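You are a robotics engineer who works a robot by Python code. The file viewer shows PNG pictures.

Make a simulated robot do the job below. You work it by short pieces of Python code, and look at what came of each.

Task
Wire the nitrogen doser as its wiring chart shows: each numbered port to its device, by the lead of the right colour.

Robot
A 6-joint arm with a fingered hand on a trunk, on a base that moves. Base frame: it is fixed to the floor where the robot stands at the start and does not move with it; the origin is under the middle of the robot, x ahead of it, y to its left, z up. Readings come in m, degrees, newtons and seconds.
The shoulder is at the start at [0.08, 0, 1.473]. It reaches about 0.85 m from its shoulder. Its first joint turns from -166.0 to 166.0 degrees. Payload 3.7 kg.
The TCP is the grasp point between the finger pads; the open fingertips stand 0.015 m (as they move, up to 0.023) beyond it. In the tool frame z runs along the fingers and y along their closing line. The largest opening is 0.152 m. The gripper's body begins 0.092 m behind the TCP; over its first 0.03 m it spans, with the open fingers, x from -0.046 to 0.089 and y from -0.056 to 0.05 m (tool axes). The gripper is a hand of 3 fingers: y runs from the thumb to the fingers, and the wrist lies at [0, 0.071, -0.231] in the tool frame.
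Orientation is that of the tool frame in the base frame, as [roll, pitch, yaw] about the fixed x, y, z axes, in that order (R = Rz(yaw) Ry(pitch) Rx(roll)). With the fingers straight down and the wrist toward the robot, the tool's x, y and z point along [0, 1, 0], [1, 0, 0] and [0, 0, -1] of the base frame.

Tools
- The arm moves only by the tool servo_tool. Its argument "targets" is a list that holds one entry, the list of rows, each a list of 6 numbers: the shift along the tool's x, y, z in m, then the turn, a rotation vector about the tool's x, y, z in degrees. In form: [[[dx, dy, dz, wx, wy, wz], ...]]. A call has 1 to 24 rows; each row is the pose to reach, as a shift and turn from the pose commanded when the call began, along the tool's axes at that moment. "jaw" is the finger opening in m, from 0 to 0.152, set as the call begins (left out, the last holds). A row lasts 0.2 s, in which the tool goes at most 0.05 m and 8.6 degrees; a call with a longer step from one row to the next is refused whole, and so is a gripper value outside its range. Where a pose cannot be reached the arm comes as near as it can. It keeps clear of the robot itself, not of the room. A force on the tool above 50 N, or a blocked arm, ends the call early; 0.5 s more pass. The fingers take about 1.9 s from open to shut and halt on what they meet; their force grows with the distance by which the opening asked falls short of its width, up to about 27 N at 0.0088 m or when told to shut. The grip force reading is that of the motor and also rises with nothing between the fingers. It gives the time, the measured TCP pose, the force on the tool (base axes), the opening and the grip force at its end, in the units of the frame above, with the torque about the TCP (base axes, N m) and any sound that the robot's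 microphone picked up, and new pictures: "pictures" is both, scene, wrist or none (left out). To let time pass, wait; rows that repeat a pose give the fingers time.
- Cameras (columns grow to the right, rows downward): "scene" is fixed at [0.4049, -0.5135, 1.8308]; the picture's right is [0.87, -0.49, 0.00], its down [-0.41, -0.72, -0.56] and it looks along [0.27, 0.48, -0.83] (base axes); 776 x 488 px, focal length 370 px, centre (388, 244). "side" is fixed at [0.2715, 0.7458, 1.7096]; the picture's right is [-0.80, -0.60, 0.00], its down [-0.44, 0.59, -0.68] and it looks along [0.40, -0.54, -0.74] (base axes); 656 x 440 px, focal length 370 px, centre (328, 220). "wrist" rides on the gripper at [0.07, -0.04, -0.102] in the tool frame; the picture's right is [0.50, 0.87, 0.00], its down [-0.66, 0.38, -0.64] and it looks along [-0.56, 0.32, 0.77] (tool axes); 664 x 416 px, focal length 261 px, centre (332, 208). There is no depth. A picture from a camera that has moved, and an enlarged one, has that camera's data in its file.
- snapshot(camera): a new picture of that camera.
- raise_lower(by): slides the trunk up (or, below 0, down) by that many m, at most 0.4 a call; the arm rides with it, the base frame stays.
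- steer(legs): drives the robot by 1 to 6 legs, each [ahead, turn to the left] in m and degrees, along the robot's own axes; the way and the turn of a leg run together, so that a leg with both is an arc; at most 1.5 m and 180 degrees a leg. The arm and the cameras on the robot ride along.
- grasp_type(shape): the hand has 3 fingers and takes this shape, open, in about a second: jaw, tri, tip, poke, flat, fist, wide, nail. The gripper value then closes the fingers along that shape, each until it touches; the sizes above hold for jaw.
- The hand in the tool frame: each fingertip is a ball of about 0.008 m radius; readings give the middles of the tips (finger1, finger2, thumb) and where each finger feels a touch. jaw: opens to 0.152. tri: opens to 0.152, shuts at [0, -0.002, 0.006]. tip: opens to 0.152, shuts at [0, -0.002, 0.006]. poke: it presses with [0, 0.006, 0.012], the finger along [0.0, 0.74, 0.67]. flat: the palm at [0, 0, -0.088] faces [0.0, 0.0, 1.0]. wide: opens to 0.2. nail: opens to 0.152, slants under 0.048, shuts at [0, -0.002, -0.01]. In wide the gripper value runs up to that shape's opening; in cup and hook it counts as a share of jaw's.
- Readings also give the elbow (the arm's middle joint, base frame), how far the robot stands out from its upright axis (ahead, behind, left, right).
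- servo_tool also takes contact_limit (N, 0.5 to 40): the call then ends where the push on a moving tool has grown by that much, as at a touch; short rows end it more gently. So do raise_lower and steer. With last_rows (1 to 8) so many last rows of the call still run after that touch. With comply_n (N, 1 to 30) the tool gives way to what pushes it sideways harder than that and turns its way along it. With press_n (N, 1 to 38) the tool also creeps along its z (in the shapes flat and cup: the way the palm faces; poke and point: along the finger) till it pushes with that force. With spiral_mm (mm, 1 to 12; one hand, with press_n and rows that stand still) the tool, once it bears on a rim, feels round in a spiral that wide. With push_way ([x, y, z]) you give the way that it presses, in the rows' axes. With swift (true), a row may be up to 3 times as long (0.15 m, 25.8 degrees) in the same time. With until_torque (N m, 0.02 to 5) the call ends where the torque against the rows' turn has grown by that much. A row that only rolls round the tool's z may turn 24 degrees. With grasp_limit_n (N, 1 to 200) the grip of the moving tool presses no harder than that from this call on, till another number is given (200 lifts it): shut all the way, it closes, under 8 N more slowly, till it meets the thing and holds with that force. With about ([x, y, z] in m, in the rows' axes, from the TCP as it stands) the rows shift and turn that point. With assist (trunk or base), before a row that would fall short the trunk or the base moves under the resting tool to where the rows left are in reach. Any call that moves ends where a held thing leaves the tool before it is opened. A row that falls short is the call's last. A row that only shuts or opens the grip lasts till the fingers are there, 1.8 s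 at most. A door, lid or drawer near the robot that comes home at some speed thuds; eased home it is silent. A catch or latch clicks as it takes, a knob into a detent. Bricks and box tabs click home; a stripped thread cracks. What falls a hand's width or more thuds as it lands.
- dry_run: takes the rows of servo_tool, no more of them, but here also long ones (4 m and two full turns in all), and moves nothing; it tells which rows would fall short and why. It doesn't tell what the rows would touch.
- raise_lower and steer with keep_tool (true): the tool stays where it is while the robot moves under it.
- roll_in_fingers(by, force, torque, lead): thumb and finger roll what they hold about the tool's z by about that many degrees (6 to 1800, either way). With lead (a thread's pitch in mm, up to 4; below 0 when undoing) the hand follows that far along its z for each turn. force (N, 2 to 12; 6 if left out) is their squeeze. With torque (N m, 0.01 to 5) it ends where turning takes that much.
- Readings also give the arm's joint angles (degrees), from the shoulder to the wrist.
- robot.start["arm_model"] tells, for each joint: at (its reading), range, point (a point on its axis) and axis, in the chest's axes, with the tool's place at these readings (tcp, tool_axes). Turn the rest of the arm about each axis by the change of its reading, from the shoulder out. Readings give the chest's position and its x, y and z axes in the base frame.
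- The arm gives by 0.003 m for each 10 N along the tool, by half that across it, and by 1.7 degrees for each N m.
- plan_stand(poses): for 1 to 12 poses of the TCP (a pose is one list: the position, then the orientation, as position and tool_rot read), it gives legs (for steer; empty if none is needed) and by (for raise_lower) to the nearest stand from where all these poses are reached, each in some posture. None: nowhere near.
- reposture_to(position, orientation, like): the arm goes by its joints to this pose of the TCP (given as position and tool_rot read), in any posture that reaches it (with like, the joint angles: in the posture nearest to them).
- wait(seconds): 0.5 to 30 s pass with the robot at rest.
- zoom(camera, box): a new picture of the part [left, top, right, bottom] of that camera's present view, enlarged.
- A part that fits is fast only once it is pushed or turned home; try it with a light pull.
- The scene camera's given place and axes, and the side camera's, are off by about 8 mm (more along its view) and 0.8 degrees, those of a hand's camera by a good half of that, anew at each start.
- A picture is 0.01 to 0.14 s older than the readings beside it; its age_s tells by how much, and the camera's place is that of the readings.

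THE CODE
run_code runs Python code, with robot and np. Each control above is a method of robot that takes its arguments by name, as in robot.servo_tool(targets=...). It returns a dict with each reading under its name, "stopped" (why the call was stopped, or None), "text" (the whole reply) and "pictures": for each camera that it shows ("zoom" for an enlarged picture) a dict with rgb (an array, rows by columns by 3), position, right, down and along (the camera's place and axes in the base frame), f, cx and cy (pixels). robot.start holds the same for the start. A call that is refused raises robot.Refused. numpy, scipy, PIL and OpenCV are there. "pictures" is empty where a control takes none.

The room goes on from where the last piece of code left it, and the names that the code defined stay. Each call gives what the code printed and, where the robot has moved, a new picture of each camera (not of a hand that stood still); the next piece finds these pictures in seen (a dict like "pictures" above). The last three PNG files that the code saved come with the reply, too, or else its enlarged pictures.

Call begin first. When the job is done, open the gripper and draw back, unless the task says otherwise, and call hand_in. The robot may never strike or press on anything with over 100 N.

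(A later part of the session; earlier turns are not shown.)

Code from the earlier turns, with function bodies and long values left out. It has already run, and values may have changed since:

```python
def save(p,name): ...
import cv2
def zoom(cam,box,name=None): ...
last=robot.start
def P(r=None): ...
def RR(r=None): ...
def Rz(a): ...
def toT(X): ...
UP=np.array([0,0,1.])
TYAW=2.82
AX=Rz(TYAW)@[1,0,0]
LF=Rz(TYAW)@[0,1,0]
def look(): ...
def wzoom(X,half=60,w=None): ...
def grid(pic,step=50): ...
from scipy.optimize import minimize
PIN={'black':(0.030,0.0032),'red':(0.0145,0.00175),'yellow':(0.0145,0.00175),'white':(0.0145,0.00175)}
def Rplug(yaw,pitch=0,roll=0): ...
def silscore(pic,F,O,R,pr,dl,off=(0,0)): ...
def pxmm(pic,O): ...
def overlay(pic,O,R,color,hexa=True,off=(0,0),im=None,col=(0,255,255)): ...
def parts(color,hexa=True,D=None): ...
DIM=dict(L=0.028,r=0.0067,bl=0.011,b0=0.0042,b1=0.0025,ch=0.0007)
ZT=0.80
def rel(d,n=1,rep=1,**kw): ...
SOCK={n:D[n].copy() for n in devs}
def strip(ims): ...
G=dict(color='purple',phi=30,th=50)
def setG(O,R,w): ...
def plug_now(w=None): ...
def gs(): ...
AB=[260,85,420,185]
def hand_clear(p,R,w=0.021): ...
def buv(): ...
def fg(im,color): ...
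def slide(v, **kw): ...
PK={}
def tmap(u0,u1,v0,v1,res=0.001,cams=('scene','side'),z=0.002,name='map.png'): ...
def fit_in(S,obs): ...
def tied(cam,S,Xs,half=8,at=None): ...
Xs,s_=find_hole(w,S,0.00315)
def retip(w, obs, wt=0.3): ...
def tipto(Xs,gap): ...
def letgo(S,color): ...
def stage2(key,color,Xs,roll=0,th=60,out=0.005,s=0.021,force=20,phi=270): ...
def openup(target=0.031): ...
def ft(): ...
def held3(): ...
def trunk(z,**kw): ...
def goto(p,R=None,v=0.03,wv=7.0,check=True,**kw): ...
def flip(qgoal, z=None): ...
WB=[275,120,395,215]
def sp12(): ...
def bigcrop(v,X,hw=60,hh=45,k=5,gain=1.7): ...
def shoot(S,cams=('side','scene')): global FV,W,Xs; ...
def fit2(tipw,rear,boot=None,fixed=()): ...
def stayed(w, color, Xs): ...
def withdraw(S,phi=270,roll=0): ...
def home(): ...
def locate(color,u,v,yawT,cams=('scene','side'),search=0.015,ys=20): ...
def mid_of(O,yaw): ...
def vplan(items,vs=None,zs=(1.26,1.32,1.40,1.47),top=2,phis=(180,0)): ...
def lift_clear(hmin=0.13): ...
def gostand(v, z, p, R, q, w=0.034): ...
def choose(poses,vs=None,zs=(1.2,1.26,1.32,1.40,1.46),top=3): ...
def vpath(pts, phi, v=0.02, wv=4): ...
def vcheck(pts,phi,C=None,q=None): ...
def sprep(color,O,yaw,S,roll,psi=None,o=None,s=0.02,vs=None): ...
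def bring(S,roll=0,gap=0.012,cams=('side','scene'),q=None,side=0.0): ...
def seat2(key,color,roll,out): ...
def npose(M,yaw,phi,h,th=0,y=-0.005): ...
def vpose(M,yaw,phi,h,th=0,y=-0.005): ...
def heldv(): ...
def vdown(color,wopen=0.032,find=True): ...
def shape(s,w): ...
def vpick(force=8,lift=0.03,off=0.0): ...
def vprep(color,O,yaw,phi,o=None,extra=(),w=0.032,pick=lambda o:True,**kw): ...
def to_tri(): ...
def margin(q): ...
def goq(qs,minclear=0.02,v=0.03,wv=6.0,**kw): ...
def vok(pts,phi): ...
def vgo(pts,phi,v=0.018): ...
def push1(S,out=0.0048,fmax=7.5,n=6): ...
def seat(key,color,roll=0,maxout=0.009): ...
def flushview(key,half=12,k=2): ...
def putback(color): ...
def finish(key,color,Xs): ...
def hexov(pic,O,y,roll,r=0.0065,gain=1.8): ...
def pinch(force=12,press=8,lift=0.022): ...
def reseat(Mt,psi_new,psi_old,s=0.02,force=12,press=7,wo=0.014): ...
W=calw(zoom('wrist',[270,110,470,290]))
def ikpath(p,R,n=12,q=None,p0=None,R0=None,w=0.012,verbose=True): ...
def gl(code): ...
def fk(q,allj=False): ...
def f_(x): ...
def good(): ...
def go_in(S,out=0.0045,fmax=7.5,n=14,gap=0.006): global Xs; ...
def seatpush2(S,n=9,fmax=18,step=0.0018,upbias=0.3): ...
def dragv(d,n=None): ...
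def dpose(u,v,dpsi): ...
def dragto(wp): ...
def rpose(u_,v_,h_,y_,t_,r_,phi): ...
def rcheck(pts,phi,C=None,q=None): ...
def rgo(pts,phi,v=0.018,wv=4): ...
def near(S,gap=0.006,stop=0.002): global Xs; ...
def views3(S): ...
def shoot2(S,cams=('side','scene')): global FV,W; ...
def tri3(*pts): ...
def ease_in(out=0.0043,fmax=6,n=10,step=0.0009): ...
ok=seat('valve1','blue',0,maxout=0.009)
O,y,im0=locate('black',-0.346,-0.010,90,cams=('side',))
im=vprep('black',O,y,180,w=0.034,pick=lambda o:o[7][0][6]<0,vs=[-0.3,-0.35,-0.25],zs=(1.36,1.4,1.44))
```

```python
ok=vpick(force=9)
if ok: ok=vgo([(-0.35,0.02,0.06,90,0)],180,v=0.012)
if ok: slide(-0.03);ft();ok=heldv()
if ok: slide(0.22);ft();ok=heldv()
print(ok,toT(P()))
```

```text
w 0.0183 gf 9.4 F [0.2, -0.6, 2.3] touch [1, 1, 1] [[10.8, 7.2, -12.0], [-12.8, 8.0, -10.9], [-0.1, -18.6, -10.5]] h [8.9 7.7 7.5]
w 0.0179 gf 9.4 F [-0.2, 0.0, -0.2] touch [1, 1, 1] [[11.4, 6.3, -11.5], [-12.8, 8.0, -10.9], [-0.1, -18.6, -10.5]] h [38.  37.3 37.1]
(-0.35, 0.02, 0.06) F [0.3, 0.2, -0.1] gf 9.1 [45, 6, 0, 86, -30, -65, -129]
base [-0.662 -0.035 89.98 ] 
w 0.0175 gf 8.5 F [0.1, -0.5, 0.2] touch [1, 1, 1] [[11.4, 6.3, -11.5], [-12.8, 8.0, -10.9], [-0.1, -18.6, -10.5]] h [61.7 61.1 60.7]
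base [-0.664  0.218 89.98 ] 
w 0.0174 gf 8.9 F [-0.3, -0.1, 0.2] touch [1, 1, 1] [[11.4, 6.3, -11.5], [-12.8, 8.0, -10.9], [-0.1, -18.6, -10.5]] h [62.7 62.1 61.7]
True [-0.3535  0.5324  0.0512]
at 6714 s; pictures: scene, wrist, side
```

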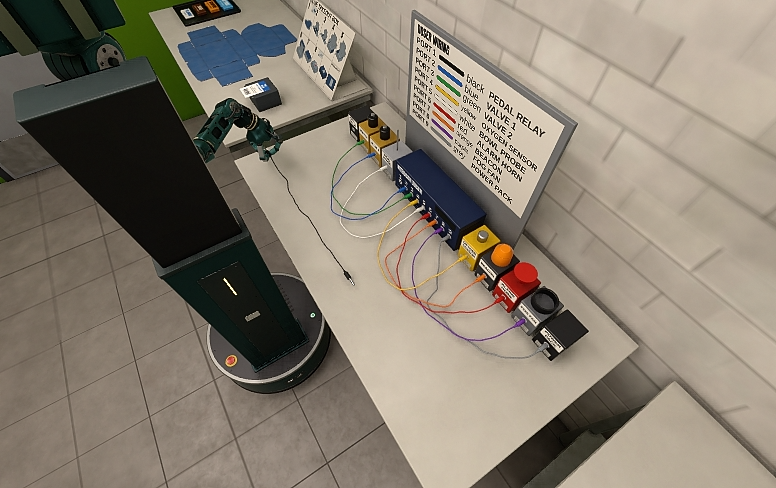

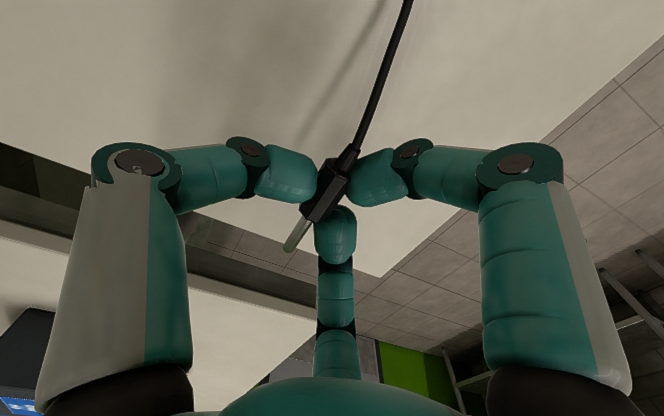

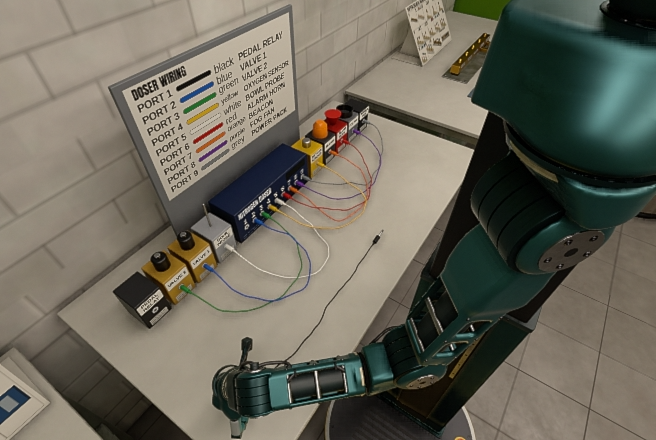

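```python
slide(0.33);ft()
ok=vgo([(-0.34,0.64,0.06,70,0),(-0.31,0.6,0.06,40,0)],180,v=0.014)
if ok: slide(0.52,keep_tool=True);trunk(1.33,keep_tool=True);ok=heldv()
pts=[(-0.27,0.53,0.06,10,0),(-0.2,0.495,0.05,0,6),(-0.16,0.491,0.035,0,10),(-0.128,0.491,0.022,0,10)];vcheck(pts,180)
if ok: ok=vgo(pts,180,v=0.012)
if ok: O,y,im=vdown('black',wopen=0.034);save(im,'t.png')
```

```text
base [-0.662  0.331 90.08 ] 
w 0.0172 gf 9.0 F [0.3, 0.1, -0.5] touch [1, 1, 1] [[11.4, 6.3, -11.5], [-12.8, 8.0, -10.9], [-0.1, -18.6, -10.5]] h [62.1 61.5 61.1]
(-0.34, 0.64, 0.06) F [0.0, 0.9, 0.2] gf 9.1 [44, 11, 0, 80, -38, -75, -109]
(-0.31, 0.6, 0.06) F [-0.3, 0.9, 0.1] gf 9.1 [51, 18, 0, 70, -40, -88, -89]
base [-0.664  0.518 90.98 ] 
(-0.27, 0.53, 0.06) [90, 16, 0, 96, -40, -102, -111] err 0.0000 margin 13 (0.134, 'table')
(-0.2, 0.495, 0.05) [94, 26, 0, 78, -40, -94, -98] err 0.0000 margin 21 (0.1199, 'table')
(-0.16, 0.491, 0.035) [94, 31, 0, 66, -39, -85, -91] err 0.0000 margin 30 (0.1007, 'table')
(-0.128, 0.491, 0.022) [94, 39, 0, 48, -40, -78, -84] err 0.0000 margin 37 (0.0713, 'devL')
(-0.27, 0.53, 0.06) F [-0.3, 0.4, 0.7] gf 8.7 [90, 16, 0, 96, -40, -102, -111]
(-0.2, 0.495, 0.05) F [-0.4, -0.4, -0.8] gf 8.8 [94, 26, 0, 77, -40, -94, -97]
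(-0.16, 0.491, 0.035) F [-0.1, -0.2, -0.2] gf 9.1 [95, 31, 0, 66, -39, -85, -91]
(-0.128, 0.491, 0.022) F [-1.0, 0.4, 0.5] gf 8.8 [94, 39, 0, 48, -40, -78, -85]
down [ 9.4 12.7 10.3] True
grip w 0.0331 gf 0.1 sep 42.6 touch None F [0.4, 0.2, 0.3] 
black [-0.1103  0.4847  0.0065] 6.1 0.17
at 6742 s; pictures: scene, wrist, side, t.png
```

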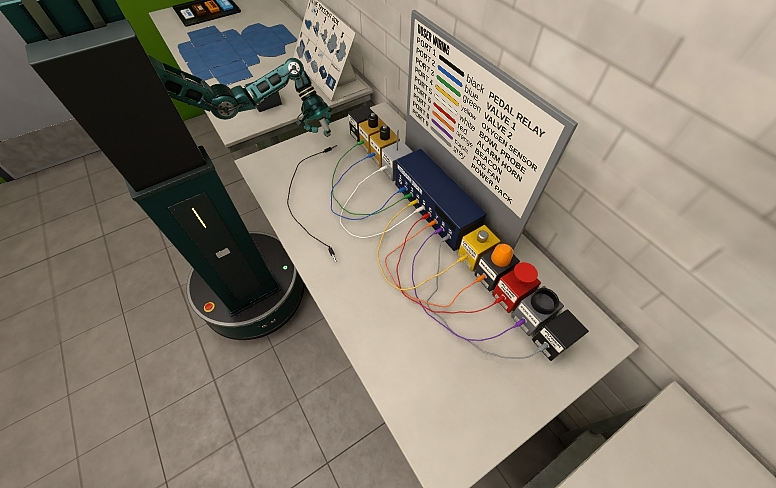

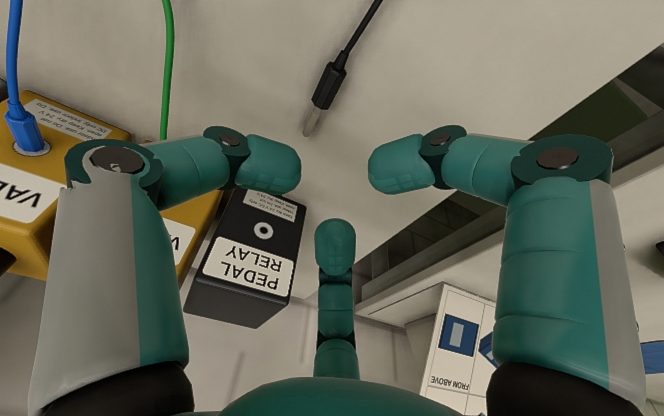

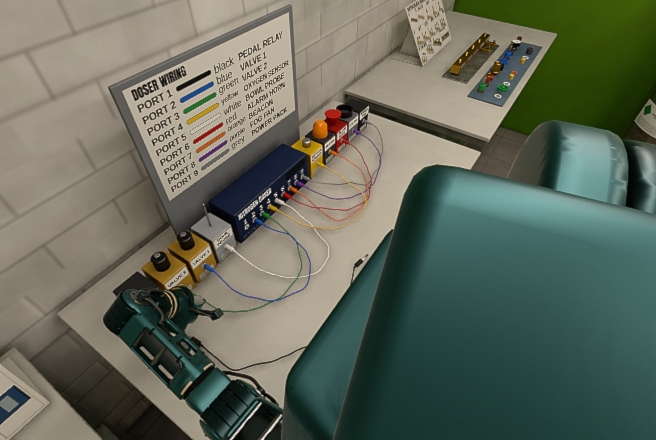

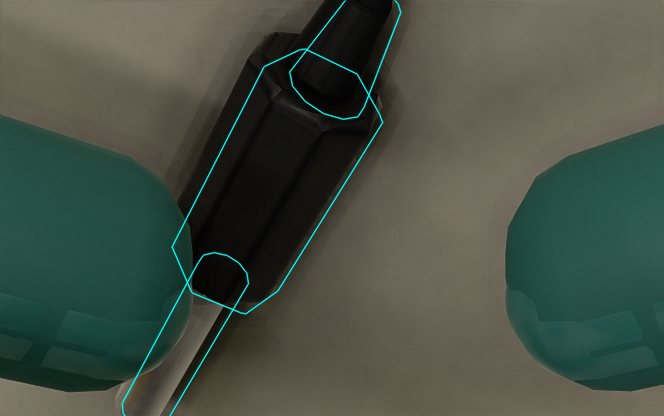

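```python
w=look();z=wzoom(np.array(O)-0.005*AX,45,w);save(grid(np.clip(z['rgb']*1.8,0,255).astype(np.uint8)),'t.png');ZB=z
```

```text
at 6742 s; pictures: t.png
```

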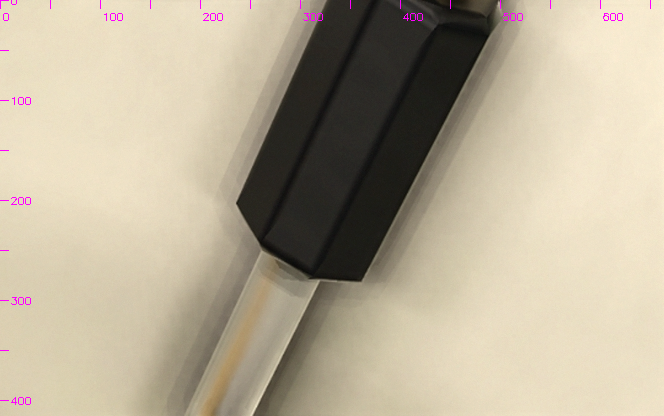

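```python
z=wzoom(np.array(O)-0.006*AX,75,w);F0=fg(z['rgb'],'black');k=pxmm(z,O);Fb=cv2.GaussianBlur(F0,(0,0),0.3*k)
parts0=parts
def dimB(x): return dict(L=x[3]/1000,r=x[4]/1000,bl=x[5]/1000,b0=x[6]/1000,b1=0.0027,ch=0.0007)
def cost(x): return -silscore(z,Fb,np.array([x[0]/1000,x[1]/1000,ZT+x[4]/1000*0.866]),Rplug(x[2]),parts0('black',D=dimB(x)),0.35*k)
best=None
for L0 in (28,30):
    x0=np.array([O[0]*1000,O[1]*1000,y,L0,7.5,11,4.6])
    r=minimize(cost,x0,method='Nelder-Mead',options=dict(initial_simplex=x0+np.r_[np.zeros((1,7)),np.diag([1,1,2,1,.4,1,.4])],xatol=0.02,fatol=1e-5,maxiter=3000));print(r.x.round(2),r.fun)
    if best is None or r.fun<best.fun: best=r
DIMB=dimB(best.x)
def parts(color,hexa=True,D=None): return parts0(color,hexa,D or (DIMB if color=='black' else DIM))
x=best.x;Ok=np.array([x[0]/1000,x[1]/1000,ZT+x[4]/1000*0.866]);z2=dict(z);z2['rgb']=np.clip(z['rgb']*1.7,0,255).astype(np.uint8)
save(overlay(z2,Ok,Rplug(x[2]),'black'),'t.png');print(toT(Ok),DIMB)
```

```text
[799.26 616.15   5.89  28.79   7.1   11.02   3.95] -0.5926583429671551
[799.27 616.16   5.96  28.76   7.12  12.68   3.76] -0.5605116368371601
[-0.1105  0.4837  0.0062] {'L': np.float64(0.028790717433148132), 'r': np.float64(0.0071034725344979585), 'bl': np.float64(0.01101970260579532), 'b0': np.float64(0.003952045218410232), 'b1': 0.0027, 'ch': 0.0007}
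at 6742 s; pictures: t.png
```

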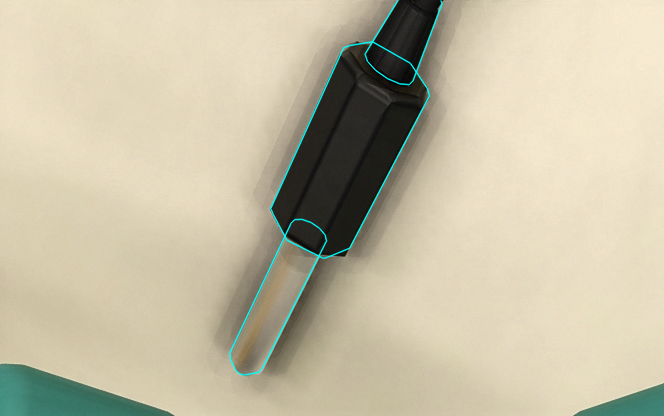

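```python
O,y=Ok,float(x[2]);print(WB,AB)
S=SOCK['relay'];to_tri();im=sprep('black',O,y,S,0,psi=y-1,s=0.02,vs=[0.1,0.15,0.2]);save(im,'t.png');print(buv(),last['chest position'])
```

```text
[275, 120, 395, 215] [260, 85, 420, 185]
(np.float64(24.8), np.float64(-0.664), 0.1, 1.2, 27, 0.0434, 0.0082) [  47.   24.   87.  -74.  -44. -116.] [  53.   42.   42. -113.  -41.  -68.]
(np.float64(21.5), np.float64(-0.664), 0.2, 1.26, 22, 0.0443, 0.0082) [  59.   11.   92.  -75.  -31. -110.] [  64.   31.   50. -125.  -33.  -56.]
(np.float64(20.0), np.float64(-0.664), 0.15, 1.2, 27, 0.0352, 0.0082) [  53.   18.   96.  -66.  -40. -123.] [  58.   34.   58. -106.  -34.  -77.]
base [-0.671  0.101 89.68 ] 
wrist fit: moved(a,l) [2.  2.4] yaw 8.6 score 0.18
[46.2, 22.8, 0.0, 77.4, -84.0, -41.4, -101.0]
[-0.6711  0.1011 89.68  ] [0.2619, 0.2024, 1.1992]
at 6759 s; pictures: scene, wrist, side, t.png
```

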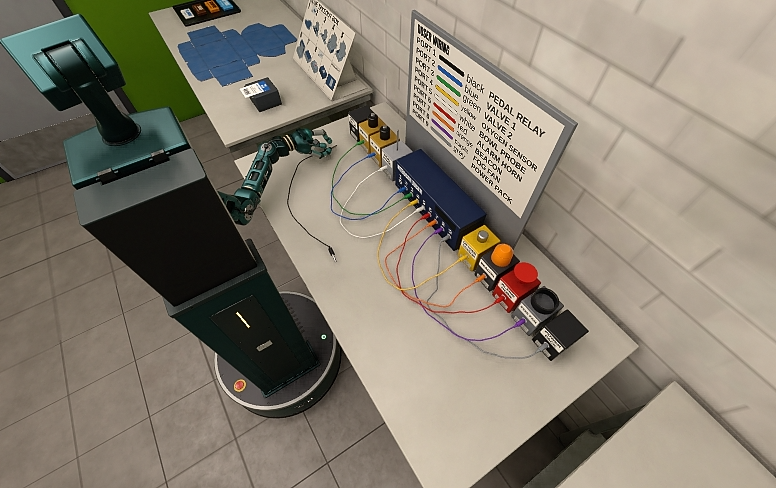

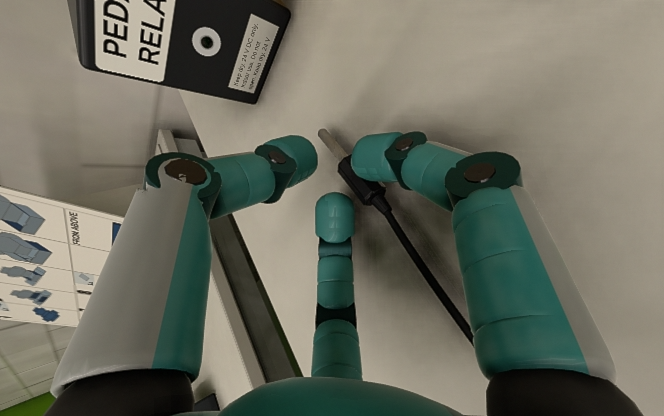

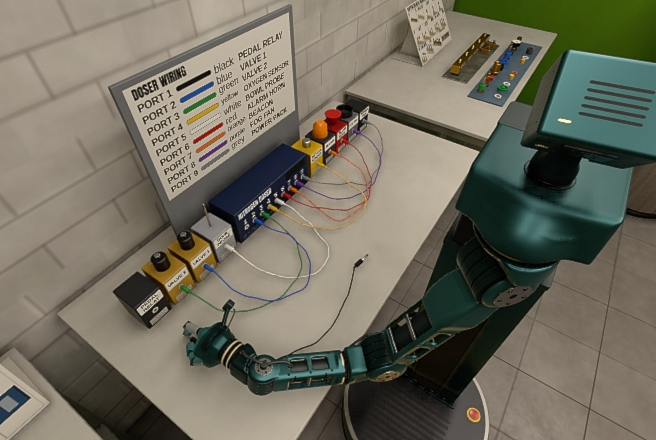

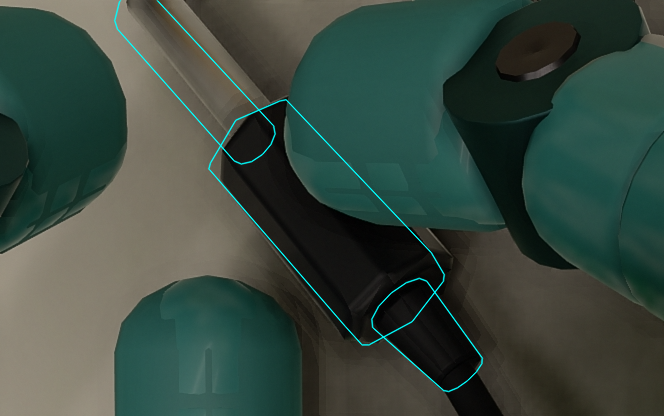

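```python
PK['O']=np.array(O)+Rz(y)@np.array([0.0015,0.0012,0]);print(pinch());gs()
WB0=list(WB);WBK=[255,90,405,215]
save(np.clip(zoom('wrist',WBK)['rgb']*1.5,0,255).astype(np.uint8),'t.png')
```

```text
w 0.0164 gf 0.1 F [0.3, -0.1, 7.0] touch [1, 1, 0] [[13.8, 8.1, 5.7], [-14.5, 8.2, 5.8], [0.5, -16.5, 5.4]] h [ 9.1  9.  29.2]
w 0.0086 gf 11.9 F [0.6, 0.3, 7.4] touch [1, 1, 1] [[12.1, 7.1, 4.8], [-12.4, 7.7, 5.0], [0.3, -5.0, 3.7]] h [ 8.4  7.9 18.9]
w 0.0088 gf 12.1 F [-0.6, -0.4, 0.3] touch [1, 1, 1] [[12.1, 7.1, 4.8], [-13.1, 7.2, 5.1], [0.3, -5.4, 3.7]] h [25.6 25.3 36.3]
True
grip w 0.0088 gf 12.1 sep 25.2 touch [1, 1, 1] F [-0.6, -0.4, 0.3]
at 6768 s; pictures: scene, wrist, side, t.png
```

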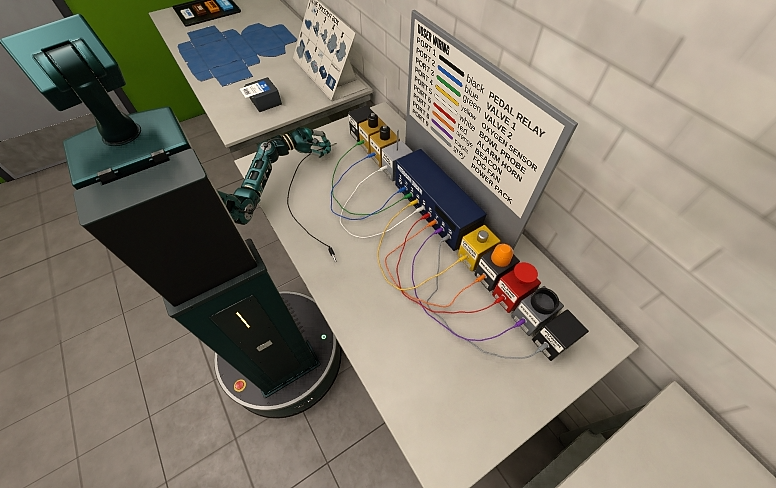

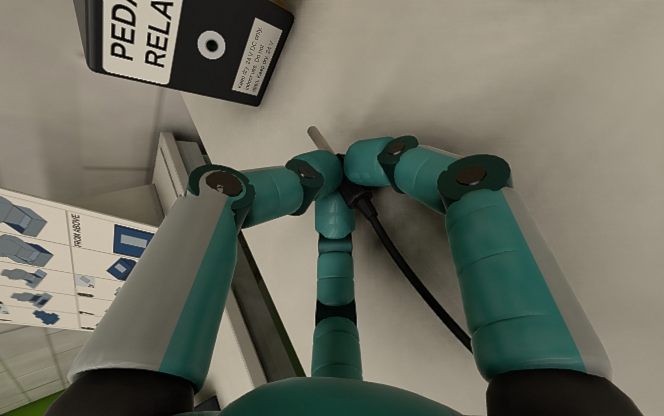

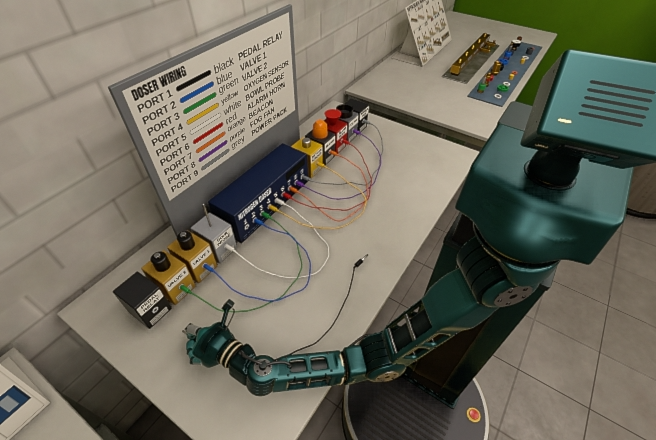

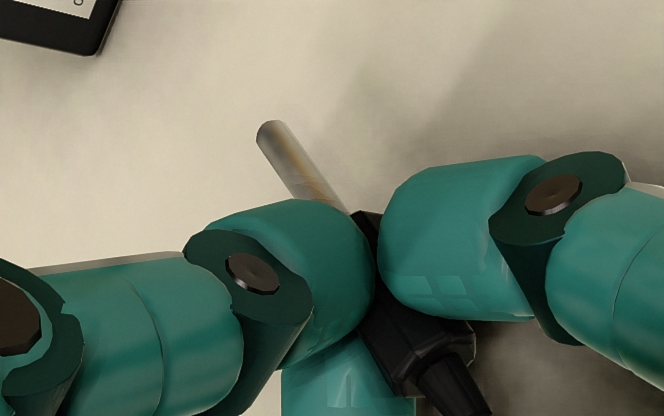

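```python
WB=[255,95,405,220]
print(bring(S,0,cams=('side','scene')))
```

```text
grip w 0.0081 gf 12.0 sep 24.2 touch [1, 1, 1] F [0.6, -0.2, -0.1] 
grip w 0.0096 gf 11.9 sep 24.2 touch [1, 1, 1] F [-0.3, -0.2, 0.4] 
wrist hole 0.97 [-0.  -1.2  0.8]
side hole score 0.97 [-0.  -1.   1.7]
scene hole score 0.95 [ 0.  -2.   1.3]
nominal tip px [[258.0, 112.0], [446.0, 352.0], [203.0, 268.0]]
True
at 6772 s; pictures: scene, wrist, side, v0.png, v1.png, v2.png
```

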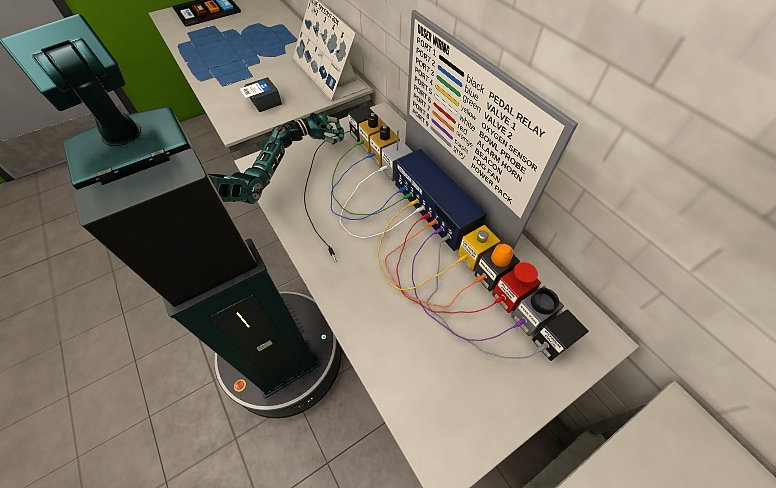

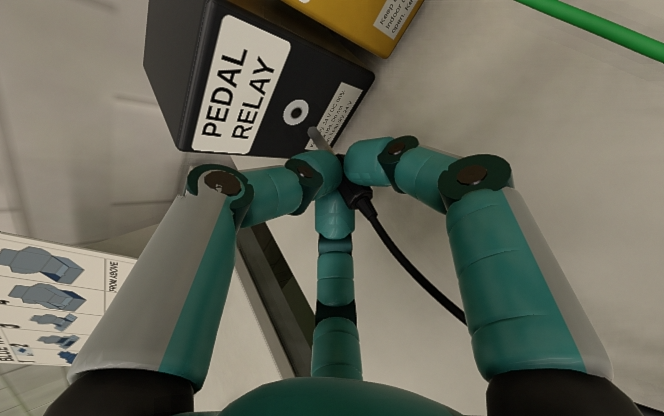

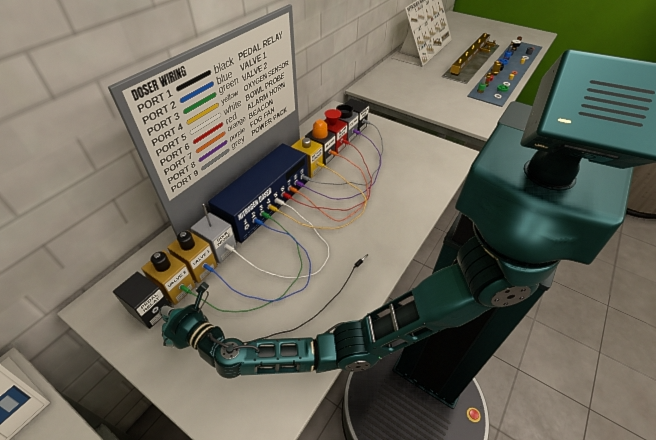

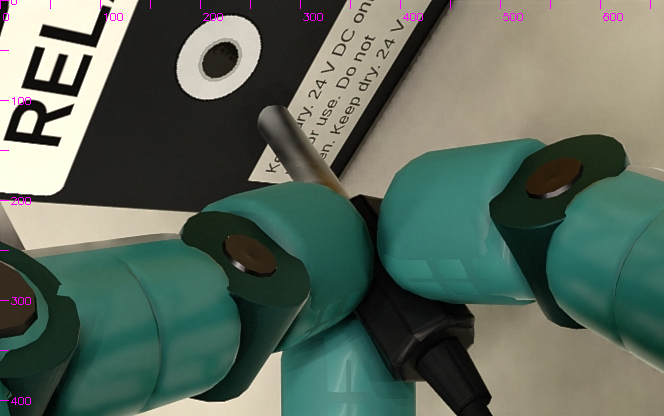

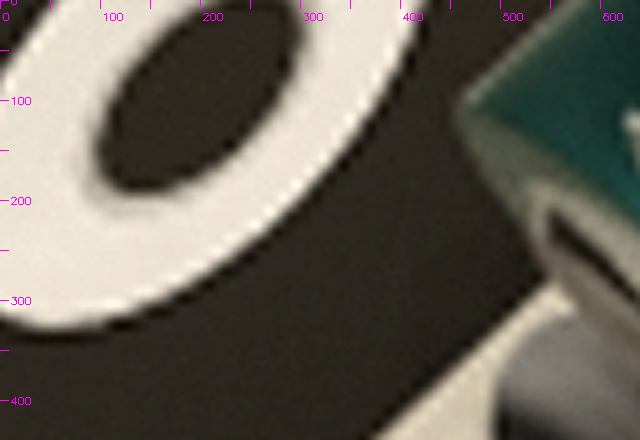

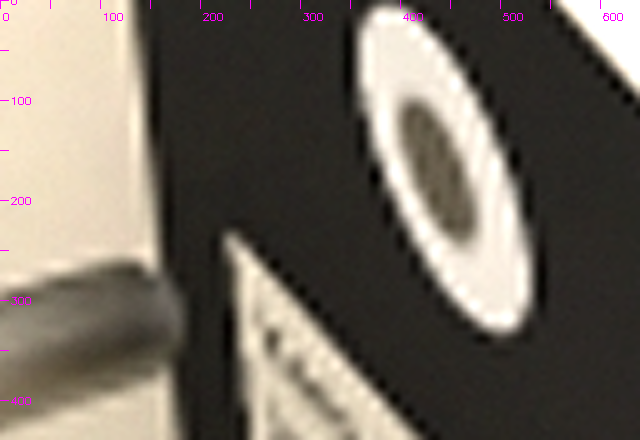

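```python
ov=fit2((268,114),(437,346),(477,404),fixed=[(0,545,385),(1,168,305)])
def wide(S,k=3,hw=105,hh=70,back=0.025):
    O_,R_=plug_now(W);fv=[bigcrop(tied(c,S,Xs,half=14,at=Xs-AX*back),Xs-AX*back,hw=hw,hh=hh,k=k) for c in ('side','scene')]
    return fv,[overlay(v_,O_,R_,G['color']) for v_ in fv]
fv,ovs=wide(S);save(strip([np.clip(ov*1.4,0,255).astype(np.uint8)]+ovs),'t.png')
```

```text
res [ 0.8  0.2  0.3  0.9  0.6  0.3 -2.1 -0.5  1.7  0.3  0.8 -2.3  0.8] yaw,pitch [ 4.2 -5.8] lat,up,skew,s [  1.5   1.    2.5 -17.6]
side hole score 0.97 [-0.  -1.   1.7]
scene hole score 0.95 [ 0.  -2.   1.3]
at 6772 s; pictures: t.png
```

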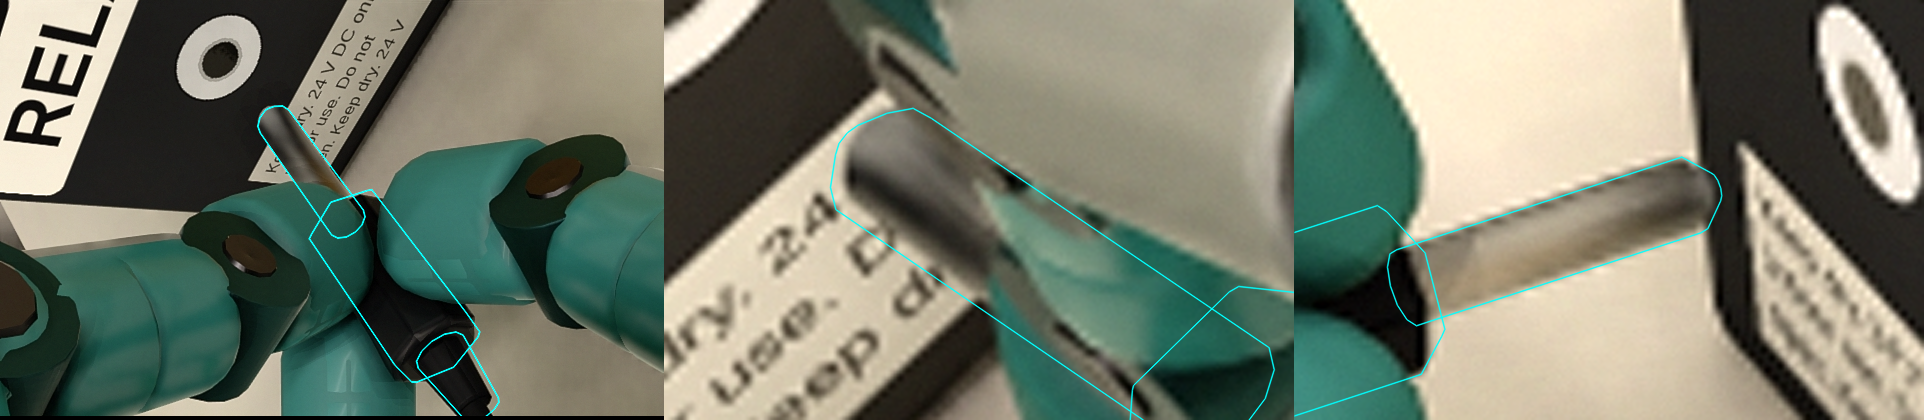

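```python
near(S,stop=0.004);shoot2(S)
```

```text
grip w 0.0094 gf 12.1 sep 24.3 touch [1, 1, 1] F [-0.1, 0.4, -0.1] 
aim: hole score 0.95 seen-nominal [ 0.  -1.7  0.3] gap 5.4 err(l,up) [-0.85 -0.29] axis [3.  0.1]
aim: hole score 0.95 seen-nominal [ 0.  -2.  -0.1] gap 6.0 err(l,up) [ 0.14 -0.2 ] axis [3.  0.1]
grip w 0.0098 gf 12.4 sep 24.3 touch [1, 1, 1] F [0.5, -0.5, 0.2] 
tip-hole (a,l,u) [-4.26  0.36  1.5 ]
side hole score 0.97 [-0.2 -1.4  0.8]
scene hole score 0.95 [-0.2 -2.4  0.3]
side hole score 0.97 [-0.2 -1.4  0.8]
scene hole score 0.95 [-0.2 -2.4  0.3]
hole px [[264.0, 102.0], [260.0, 174.0], [373.0, 201.0]]
at 6777 s; pictures: scene, wrist, side, v0.png, v1.png, v2.png
```

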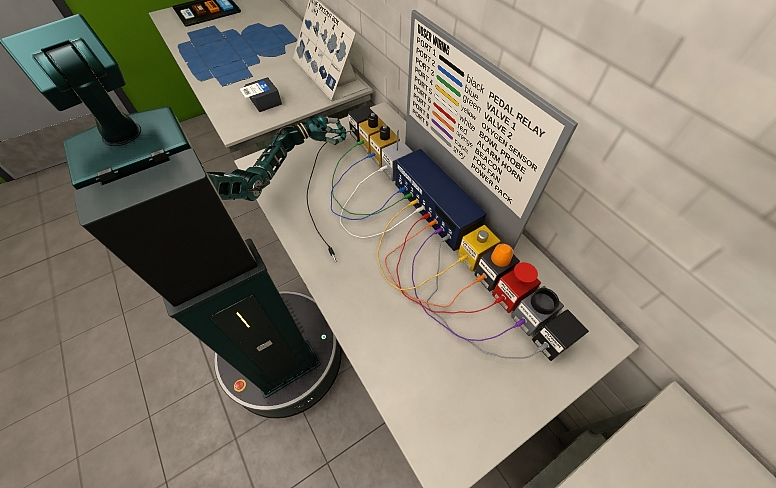

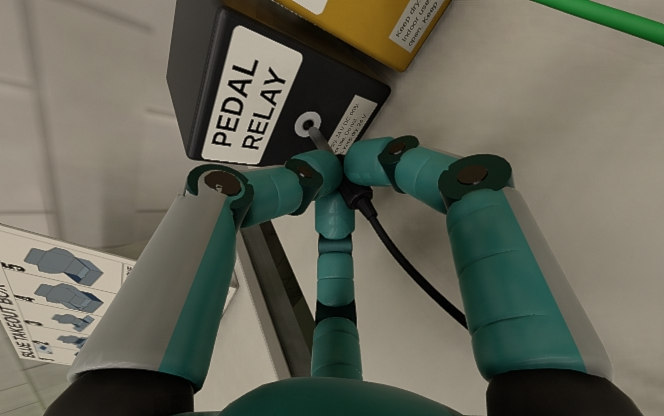

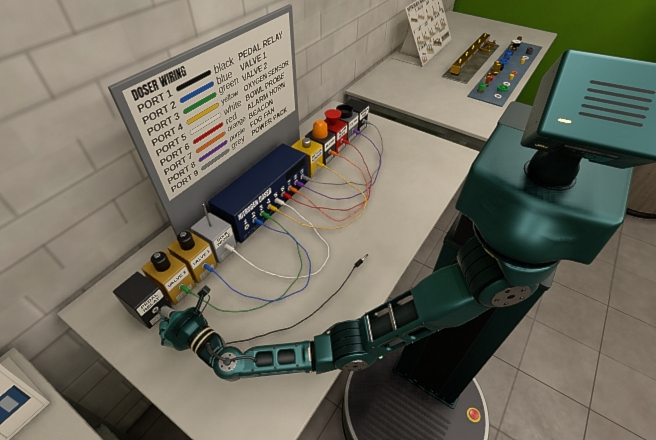

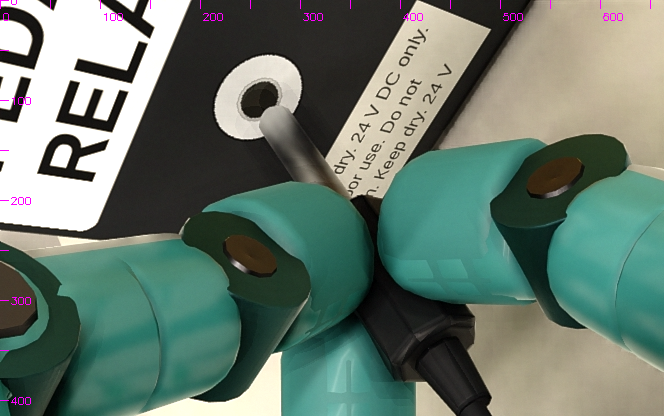

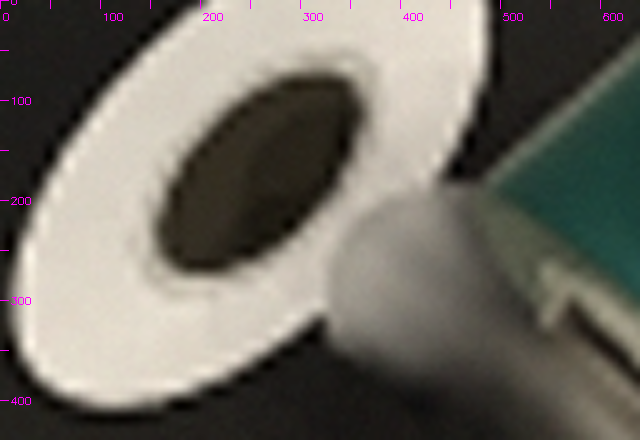

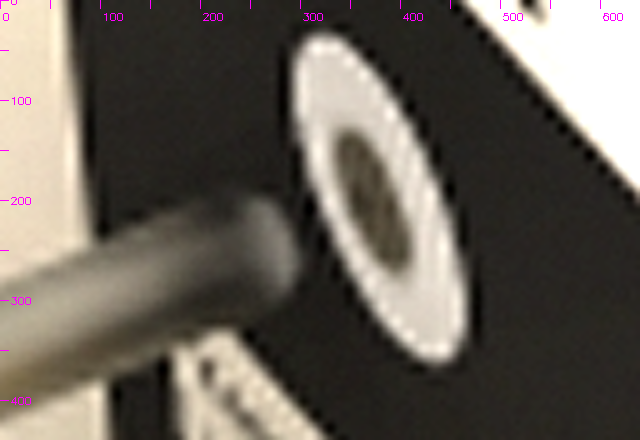

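```python
d=tri3((274,119),(372,255),(285,240))
O_,R_=plug_now();setG(Xs+Rz(TYAW)@d/1000-R_[:,0]*0.030,R_,dict(p=P(),R=RR()))
if np.hypot(d[1],d[2])<1.3:
    rel(-(LF*d[1]+UP*d[2])/1000*0.9+AX*(-d[0]/1000-0.001),n=3,rep=2,contact_limit=3)
    ease_in(out=0.024,fmax=4,n=8);save(views3(S),'t.png')
```

```text
tip-hole (a,l,u) [-5.29 -0.07  0.18] res [ 0.37 -0.07 -0.13 -0.08 -0.11 -0.23]
front-to-face 29.8 [-0.  -0.3  0.2] 0.0098 24.3 [1, 1, 1] [] 
front-to-face 28.5 [-0.3 -0.5  0.3] 0.0098 24.3 [1, 1, 1] [] 
front-to-face 29.5 [-0.1  0.6  0.1] 0.0098 24.3 [1, 1, 1] [] 
front-to-face 26.4 [-0.2  0.5  0. ] 0.0099 24.3 [1, 1, 1] [] 
front-to-face 25.5 [ 0.4  0.1 -0.4] 0.0099 24.3 [1, 1, 1] [] 
front-to-face 24.6 [-0.8  0.7  0.3] 0.0099 24.3 [1, 1, 1] [] 
front-to-face 24.4 [-0.1 -0.1 -1.5] 0.0099 24.3 [1, 1, 1] [] 
front-to-face 22.3 [-0.1 -0.4  0. ] 0.0099 24.3 [1, 1, 1] [] 
tip-hole (a,l,u) [ 7.67 -1.21 -0.92]
side hole score 0.48 [-0.2  3.4 -3.1]
scene hole score 0.71 [-0.2 -1.8 -0. ]
at 6789 s; pictures: scene, wrist, side, t.png
```

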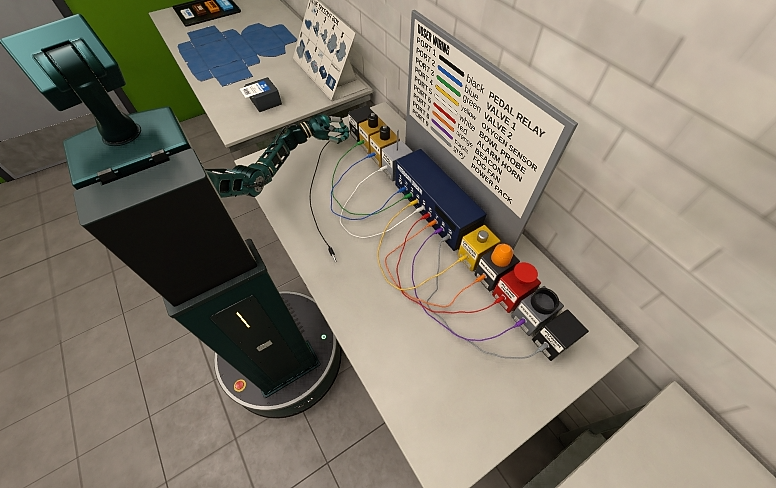

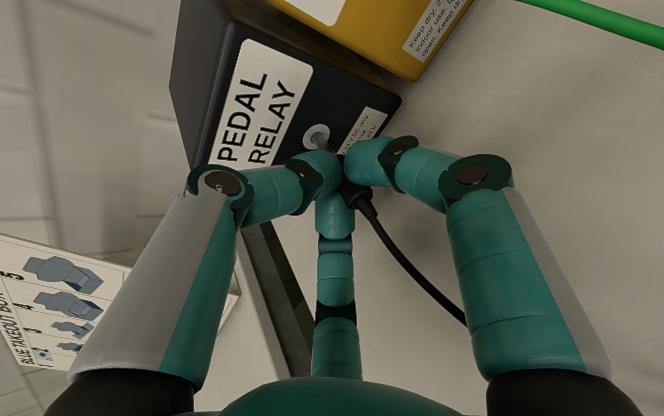

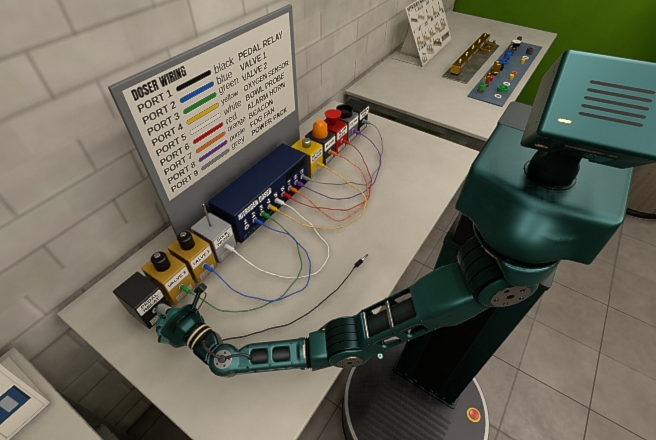

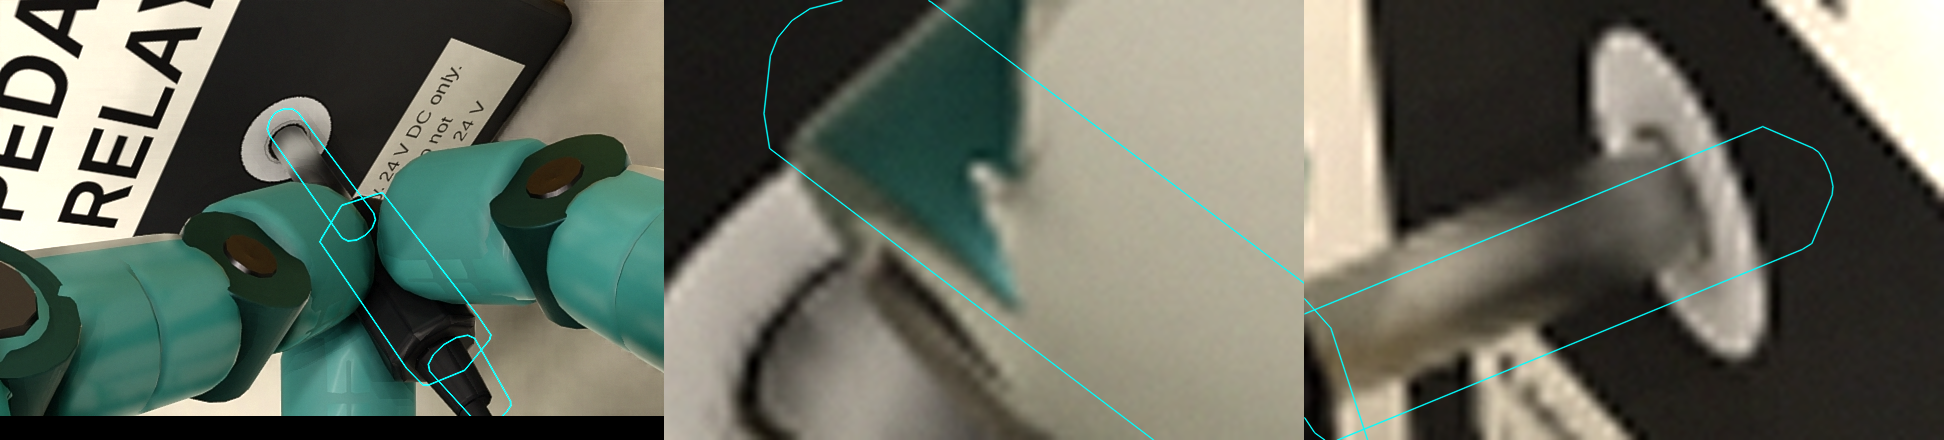

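```python
ease_in(out=0.0055,fmax=6.5,n=16,step=0.0016);print(hand_clear(P(),RR(),0.012));save(views3(S),'t.png')
```

```text
front-to-face 23.0 [-0.7  0.3 -0.5] 0.0099 24.3 [1, 1, 1] [] 
front-to-face 20.9 [-1.2  0.4 -0.1] 0.0099 24.6 [1, 1, 1] [] 
front-to-face 19.8 [-3.2  0.1  0.6] 0.0099 24.6 [1, 1, 1] [] 
front-to-face 17.7 [-3.9 -0.7  0.5] 0.0099 24.6 [1, 1, 1] [] 
front-to-face 14.9 [-1.5  0.1 -0.5] 0.0099 24.6 [1, 1, 1] [] 
front-to-face 14.3 [-2.8  0.3  0.2] 0.0099 24.6 [1, 1, 1] [] 
front-to-face 13.3 [-3.2  1.  -0.1] 0.0099 24.6 [1, 1, 1] [] 
front-to-face 12.1 [-4.8 -0.5  1.1] 0.0093 24.6 [1, 1, 1] [] 
front-to-face 9.5 [-6.1  0.8  0.2] 0.0093 25.0 [1, 1, 1] [] 
front-to-face 9.9 [-7.7 -1.9  1. ] 0.0095 25.0 [1, 1, 1] [] 
(0.0063, 'devL', 12)
tip-hole (a,l,u) [20.12 -0.52  0.78]
side hole score 0.60 [-0.2 -3.1 -1. ]
scene hole score 0.69 [-0.2 -1.4 -0. ]
at 6802 s; pictures: scene, wrist, side, t.png
```

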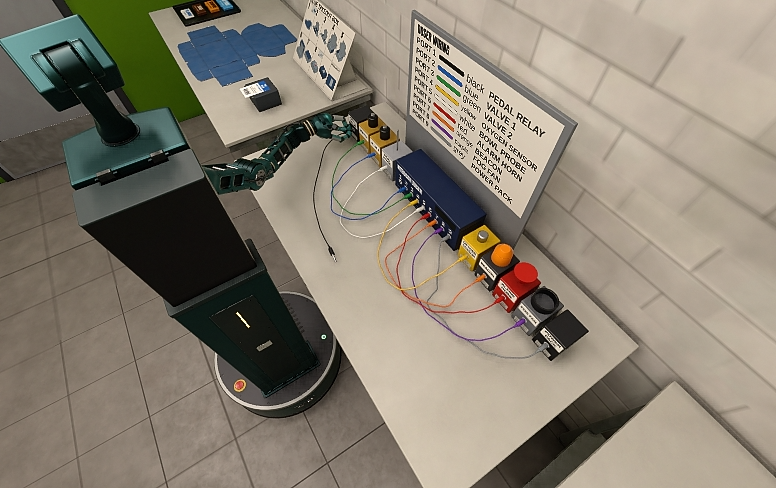

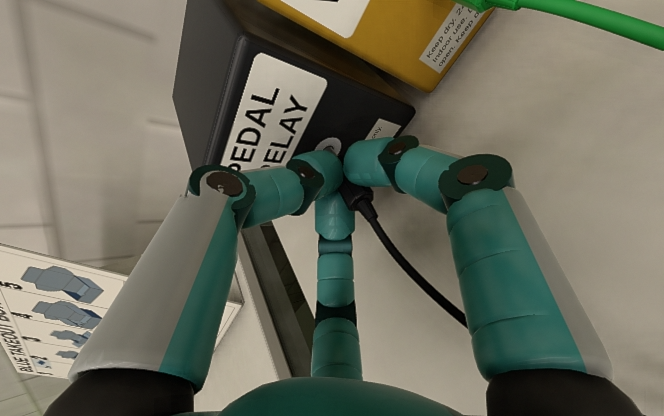

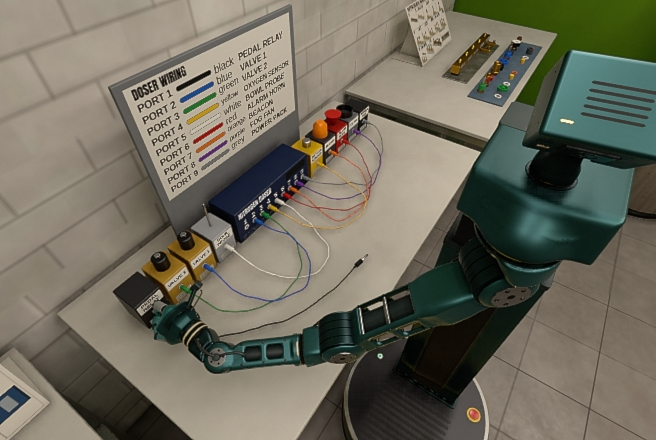

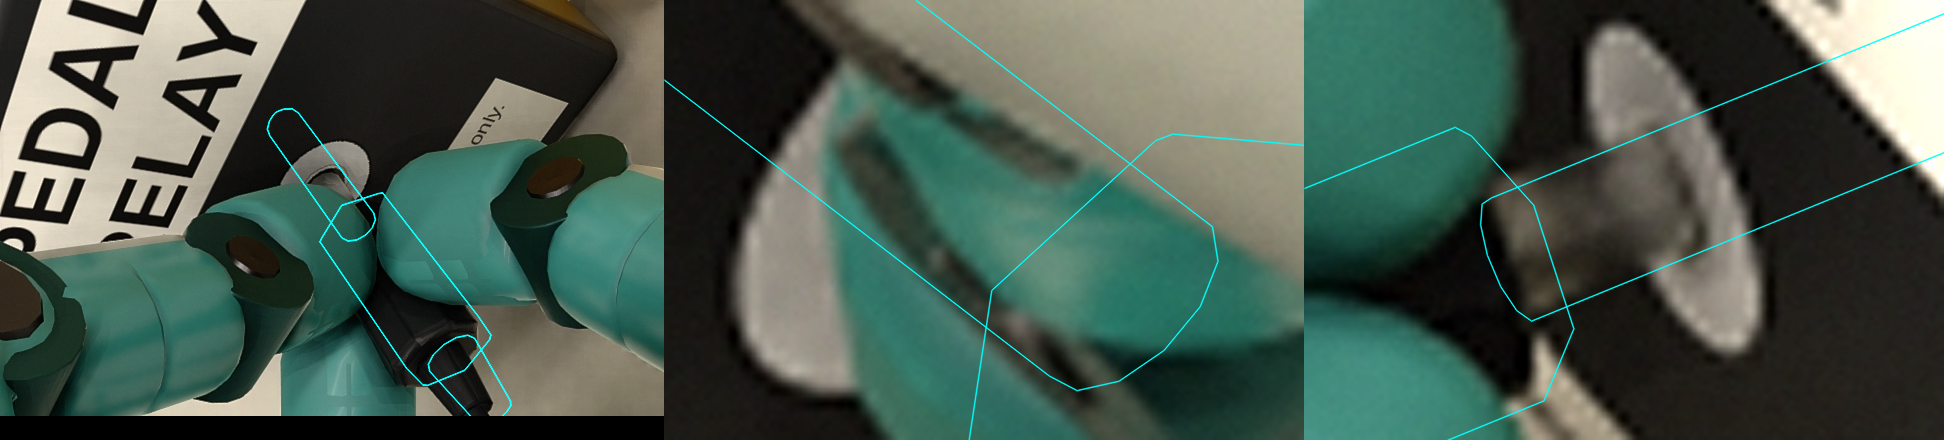

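```python
w=letgo(Xs,'black');save(np.clip(overlay(w,Xs-AX*0.0115,Rplug(TYAW),'black')*1.6,0,255).astype(np.uint8),'v0.png')
ok=stage2('relay','black',Xs,roll=0,out=0.0115,s=0.022);print(ok)
```

```text
grip w 0.0092 gf 12.4 sep 25.0 touch [1, 1, 1] F [-1.6, 0.0, -0.3] 
grip w 0.0143 gf 0.0 sep 29.8 touch [1, 1, 0] F [-0.8, -1.4, 1.2] 
grip w 0.0153 gf 0.2 sep 28.6 touch [1, 1, 0] F [0.7, 0.1, 0.0] 
grip w 0.0222 gf 0.1 sep 32.3 touch None F [-0.3, 0.5, -0.1] 
clear (0.0155, 'devL', 12) (31.7, 32.8, 13.5)
grip w 0.0222 gf 0.2 sep 32.3 touch None F [-0.5, 0.9, -0.5] 
grip w 0.0167 gf 8.1 sep 23.9 touch [1, 1, 1] F [-1.6, 1.1, 0.4] 
grip w 0.0168 gf 19.7 sep 22.3 touch [1, 1, 1] F [2.7, 1.2, 0.1] 
[[-38.8, -11.3, -3.9], [-38.2, 11.0, -4.9], [-29.1, -1.5, 13.2]]
[-34.9  -0.6   1.9] F [-3.1 -0.5  0.8] w 0.0161 20.6 [1, 1, 1] [] 
[-33.3  -0.5   2.4] F [-7.7  0.1  0.3] w 0.0161 19.5 [1, 1, 1] [] 
[-34.4  -0.5   2.1] F [-10.1  -0.1   0.5] w 0.0165 20.0 [1, 1, 1] [] 
[-33.    0.3   1.9] F [-12.7  -1.8   0.8] w 0.0165 19.3 [1, 1, 1] [] 
[-33.    0.1   1.7] F [-14.7  -1.3   0.9] w 0.0172 20.1 [1, 1, 1] [] 
[-29.   -0.3   2.8] F [-11.2   0.2   0.7] w 0.0168 20.0 [1, 1, 1] [] 
[-25.9   0.3   2.1] F [-10.6   0.4   0.3] w 0.0174 20.0 [1, 1, 1] [] 
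[-24.9  -0.6   1.8] F [-12.3   0.1   1.3] w 0.017 19.7 [1, 1, 1] [] 
[-22.2  -1.    1.6] F [-11.9  -1.5   0.4] w 0.017 20.2 [1, 1, 1] ['heard: snap'] 
True
at 6825 s; pictures: scene, wrist, side, v0.png
```

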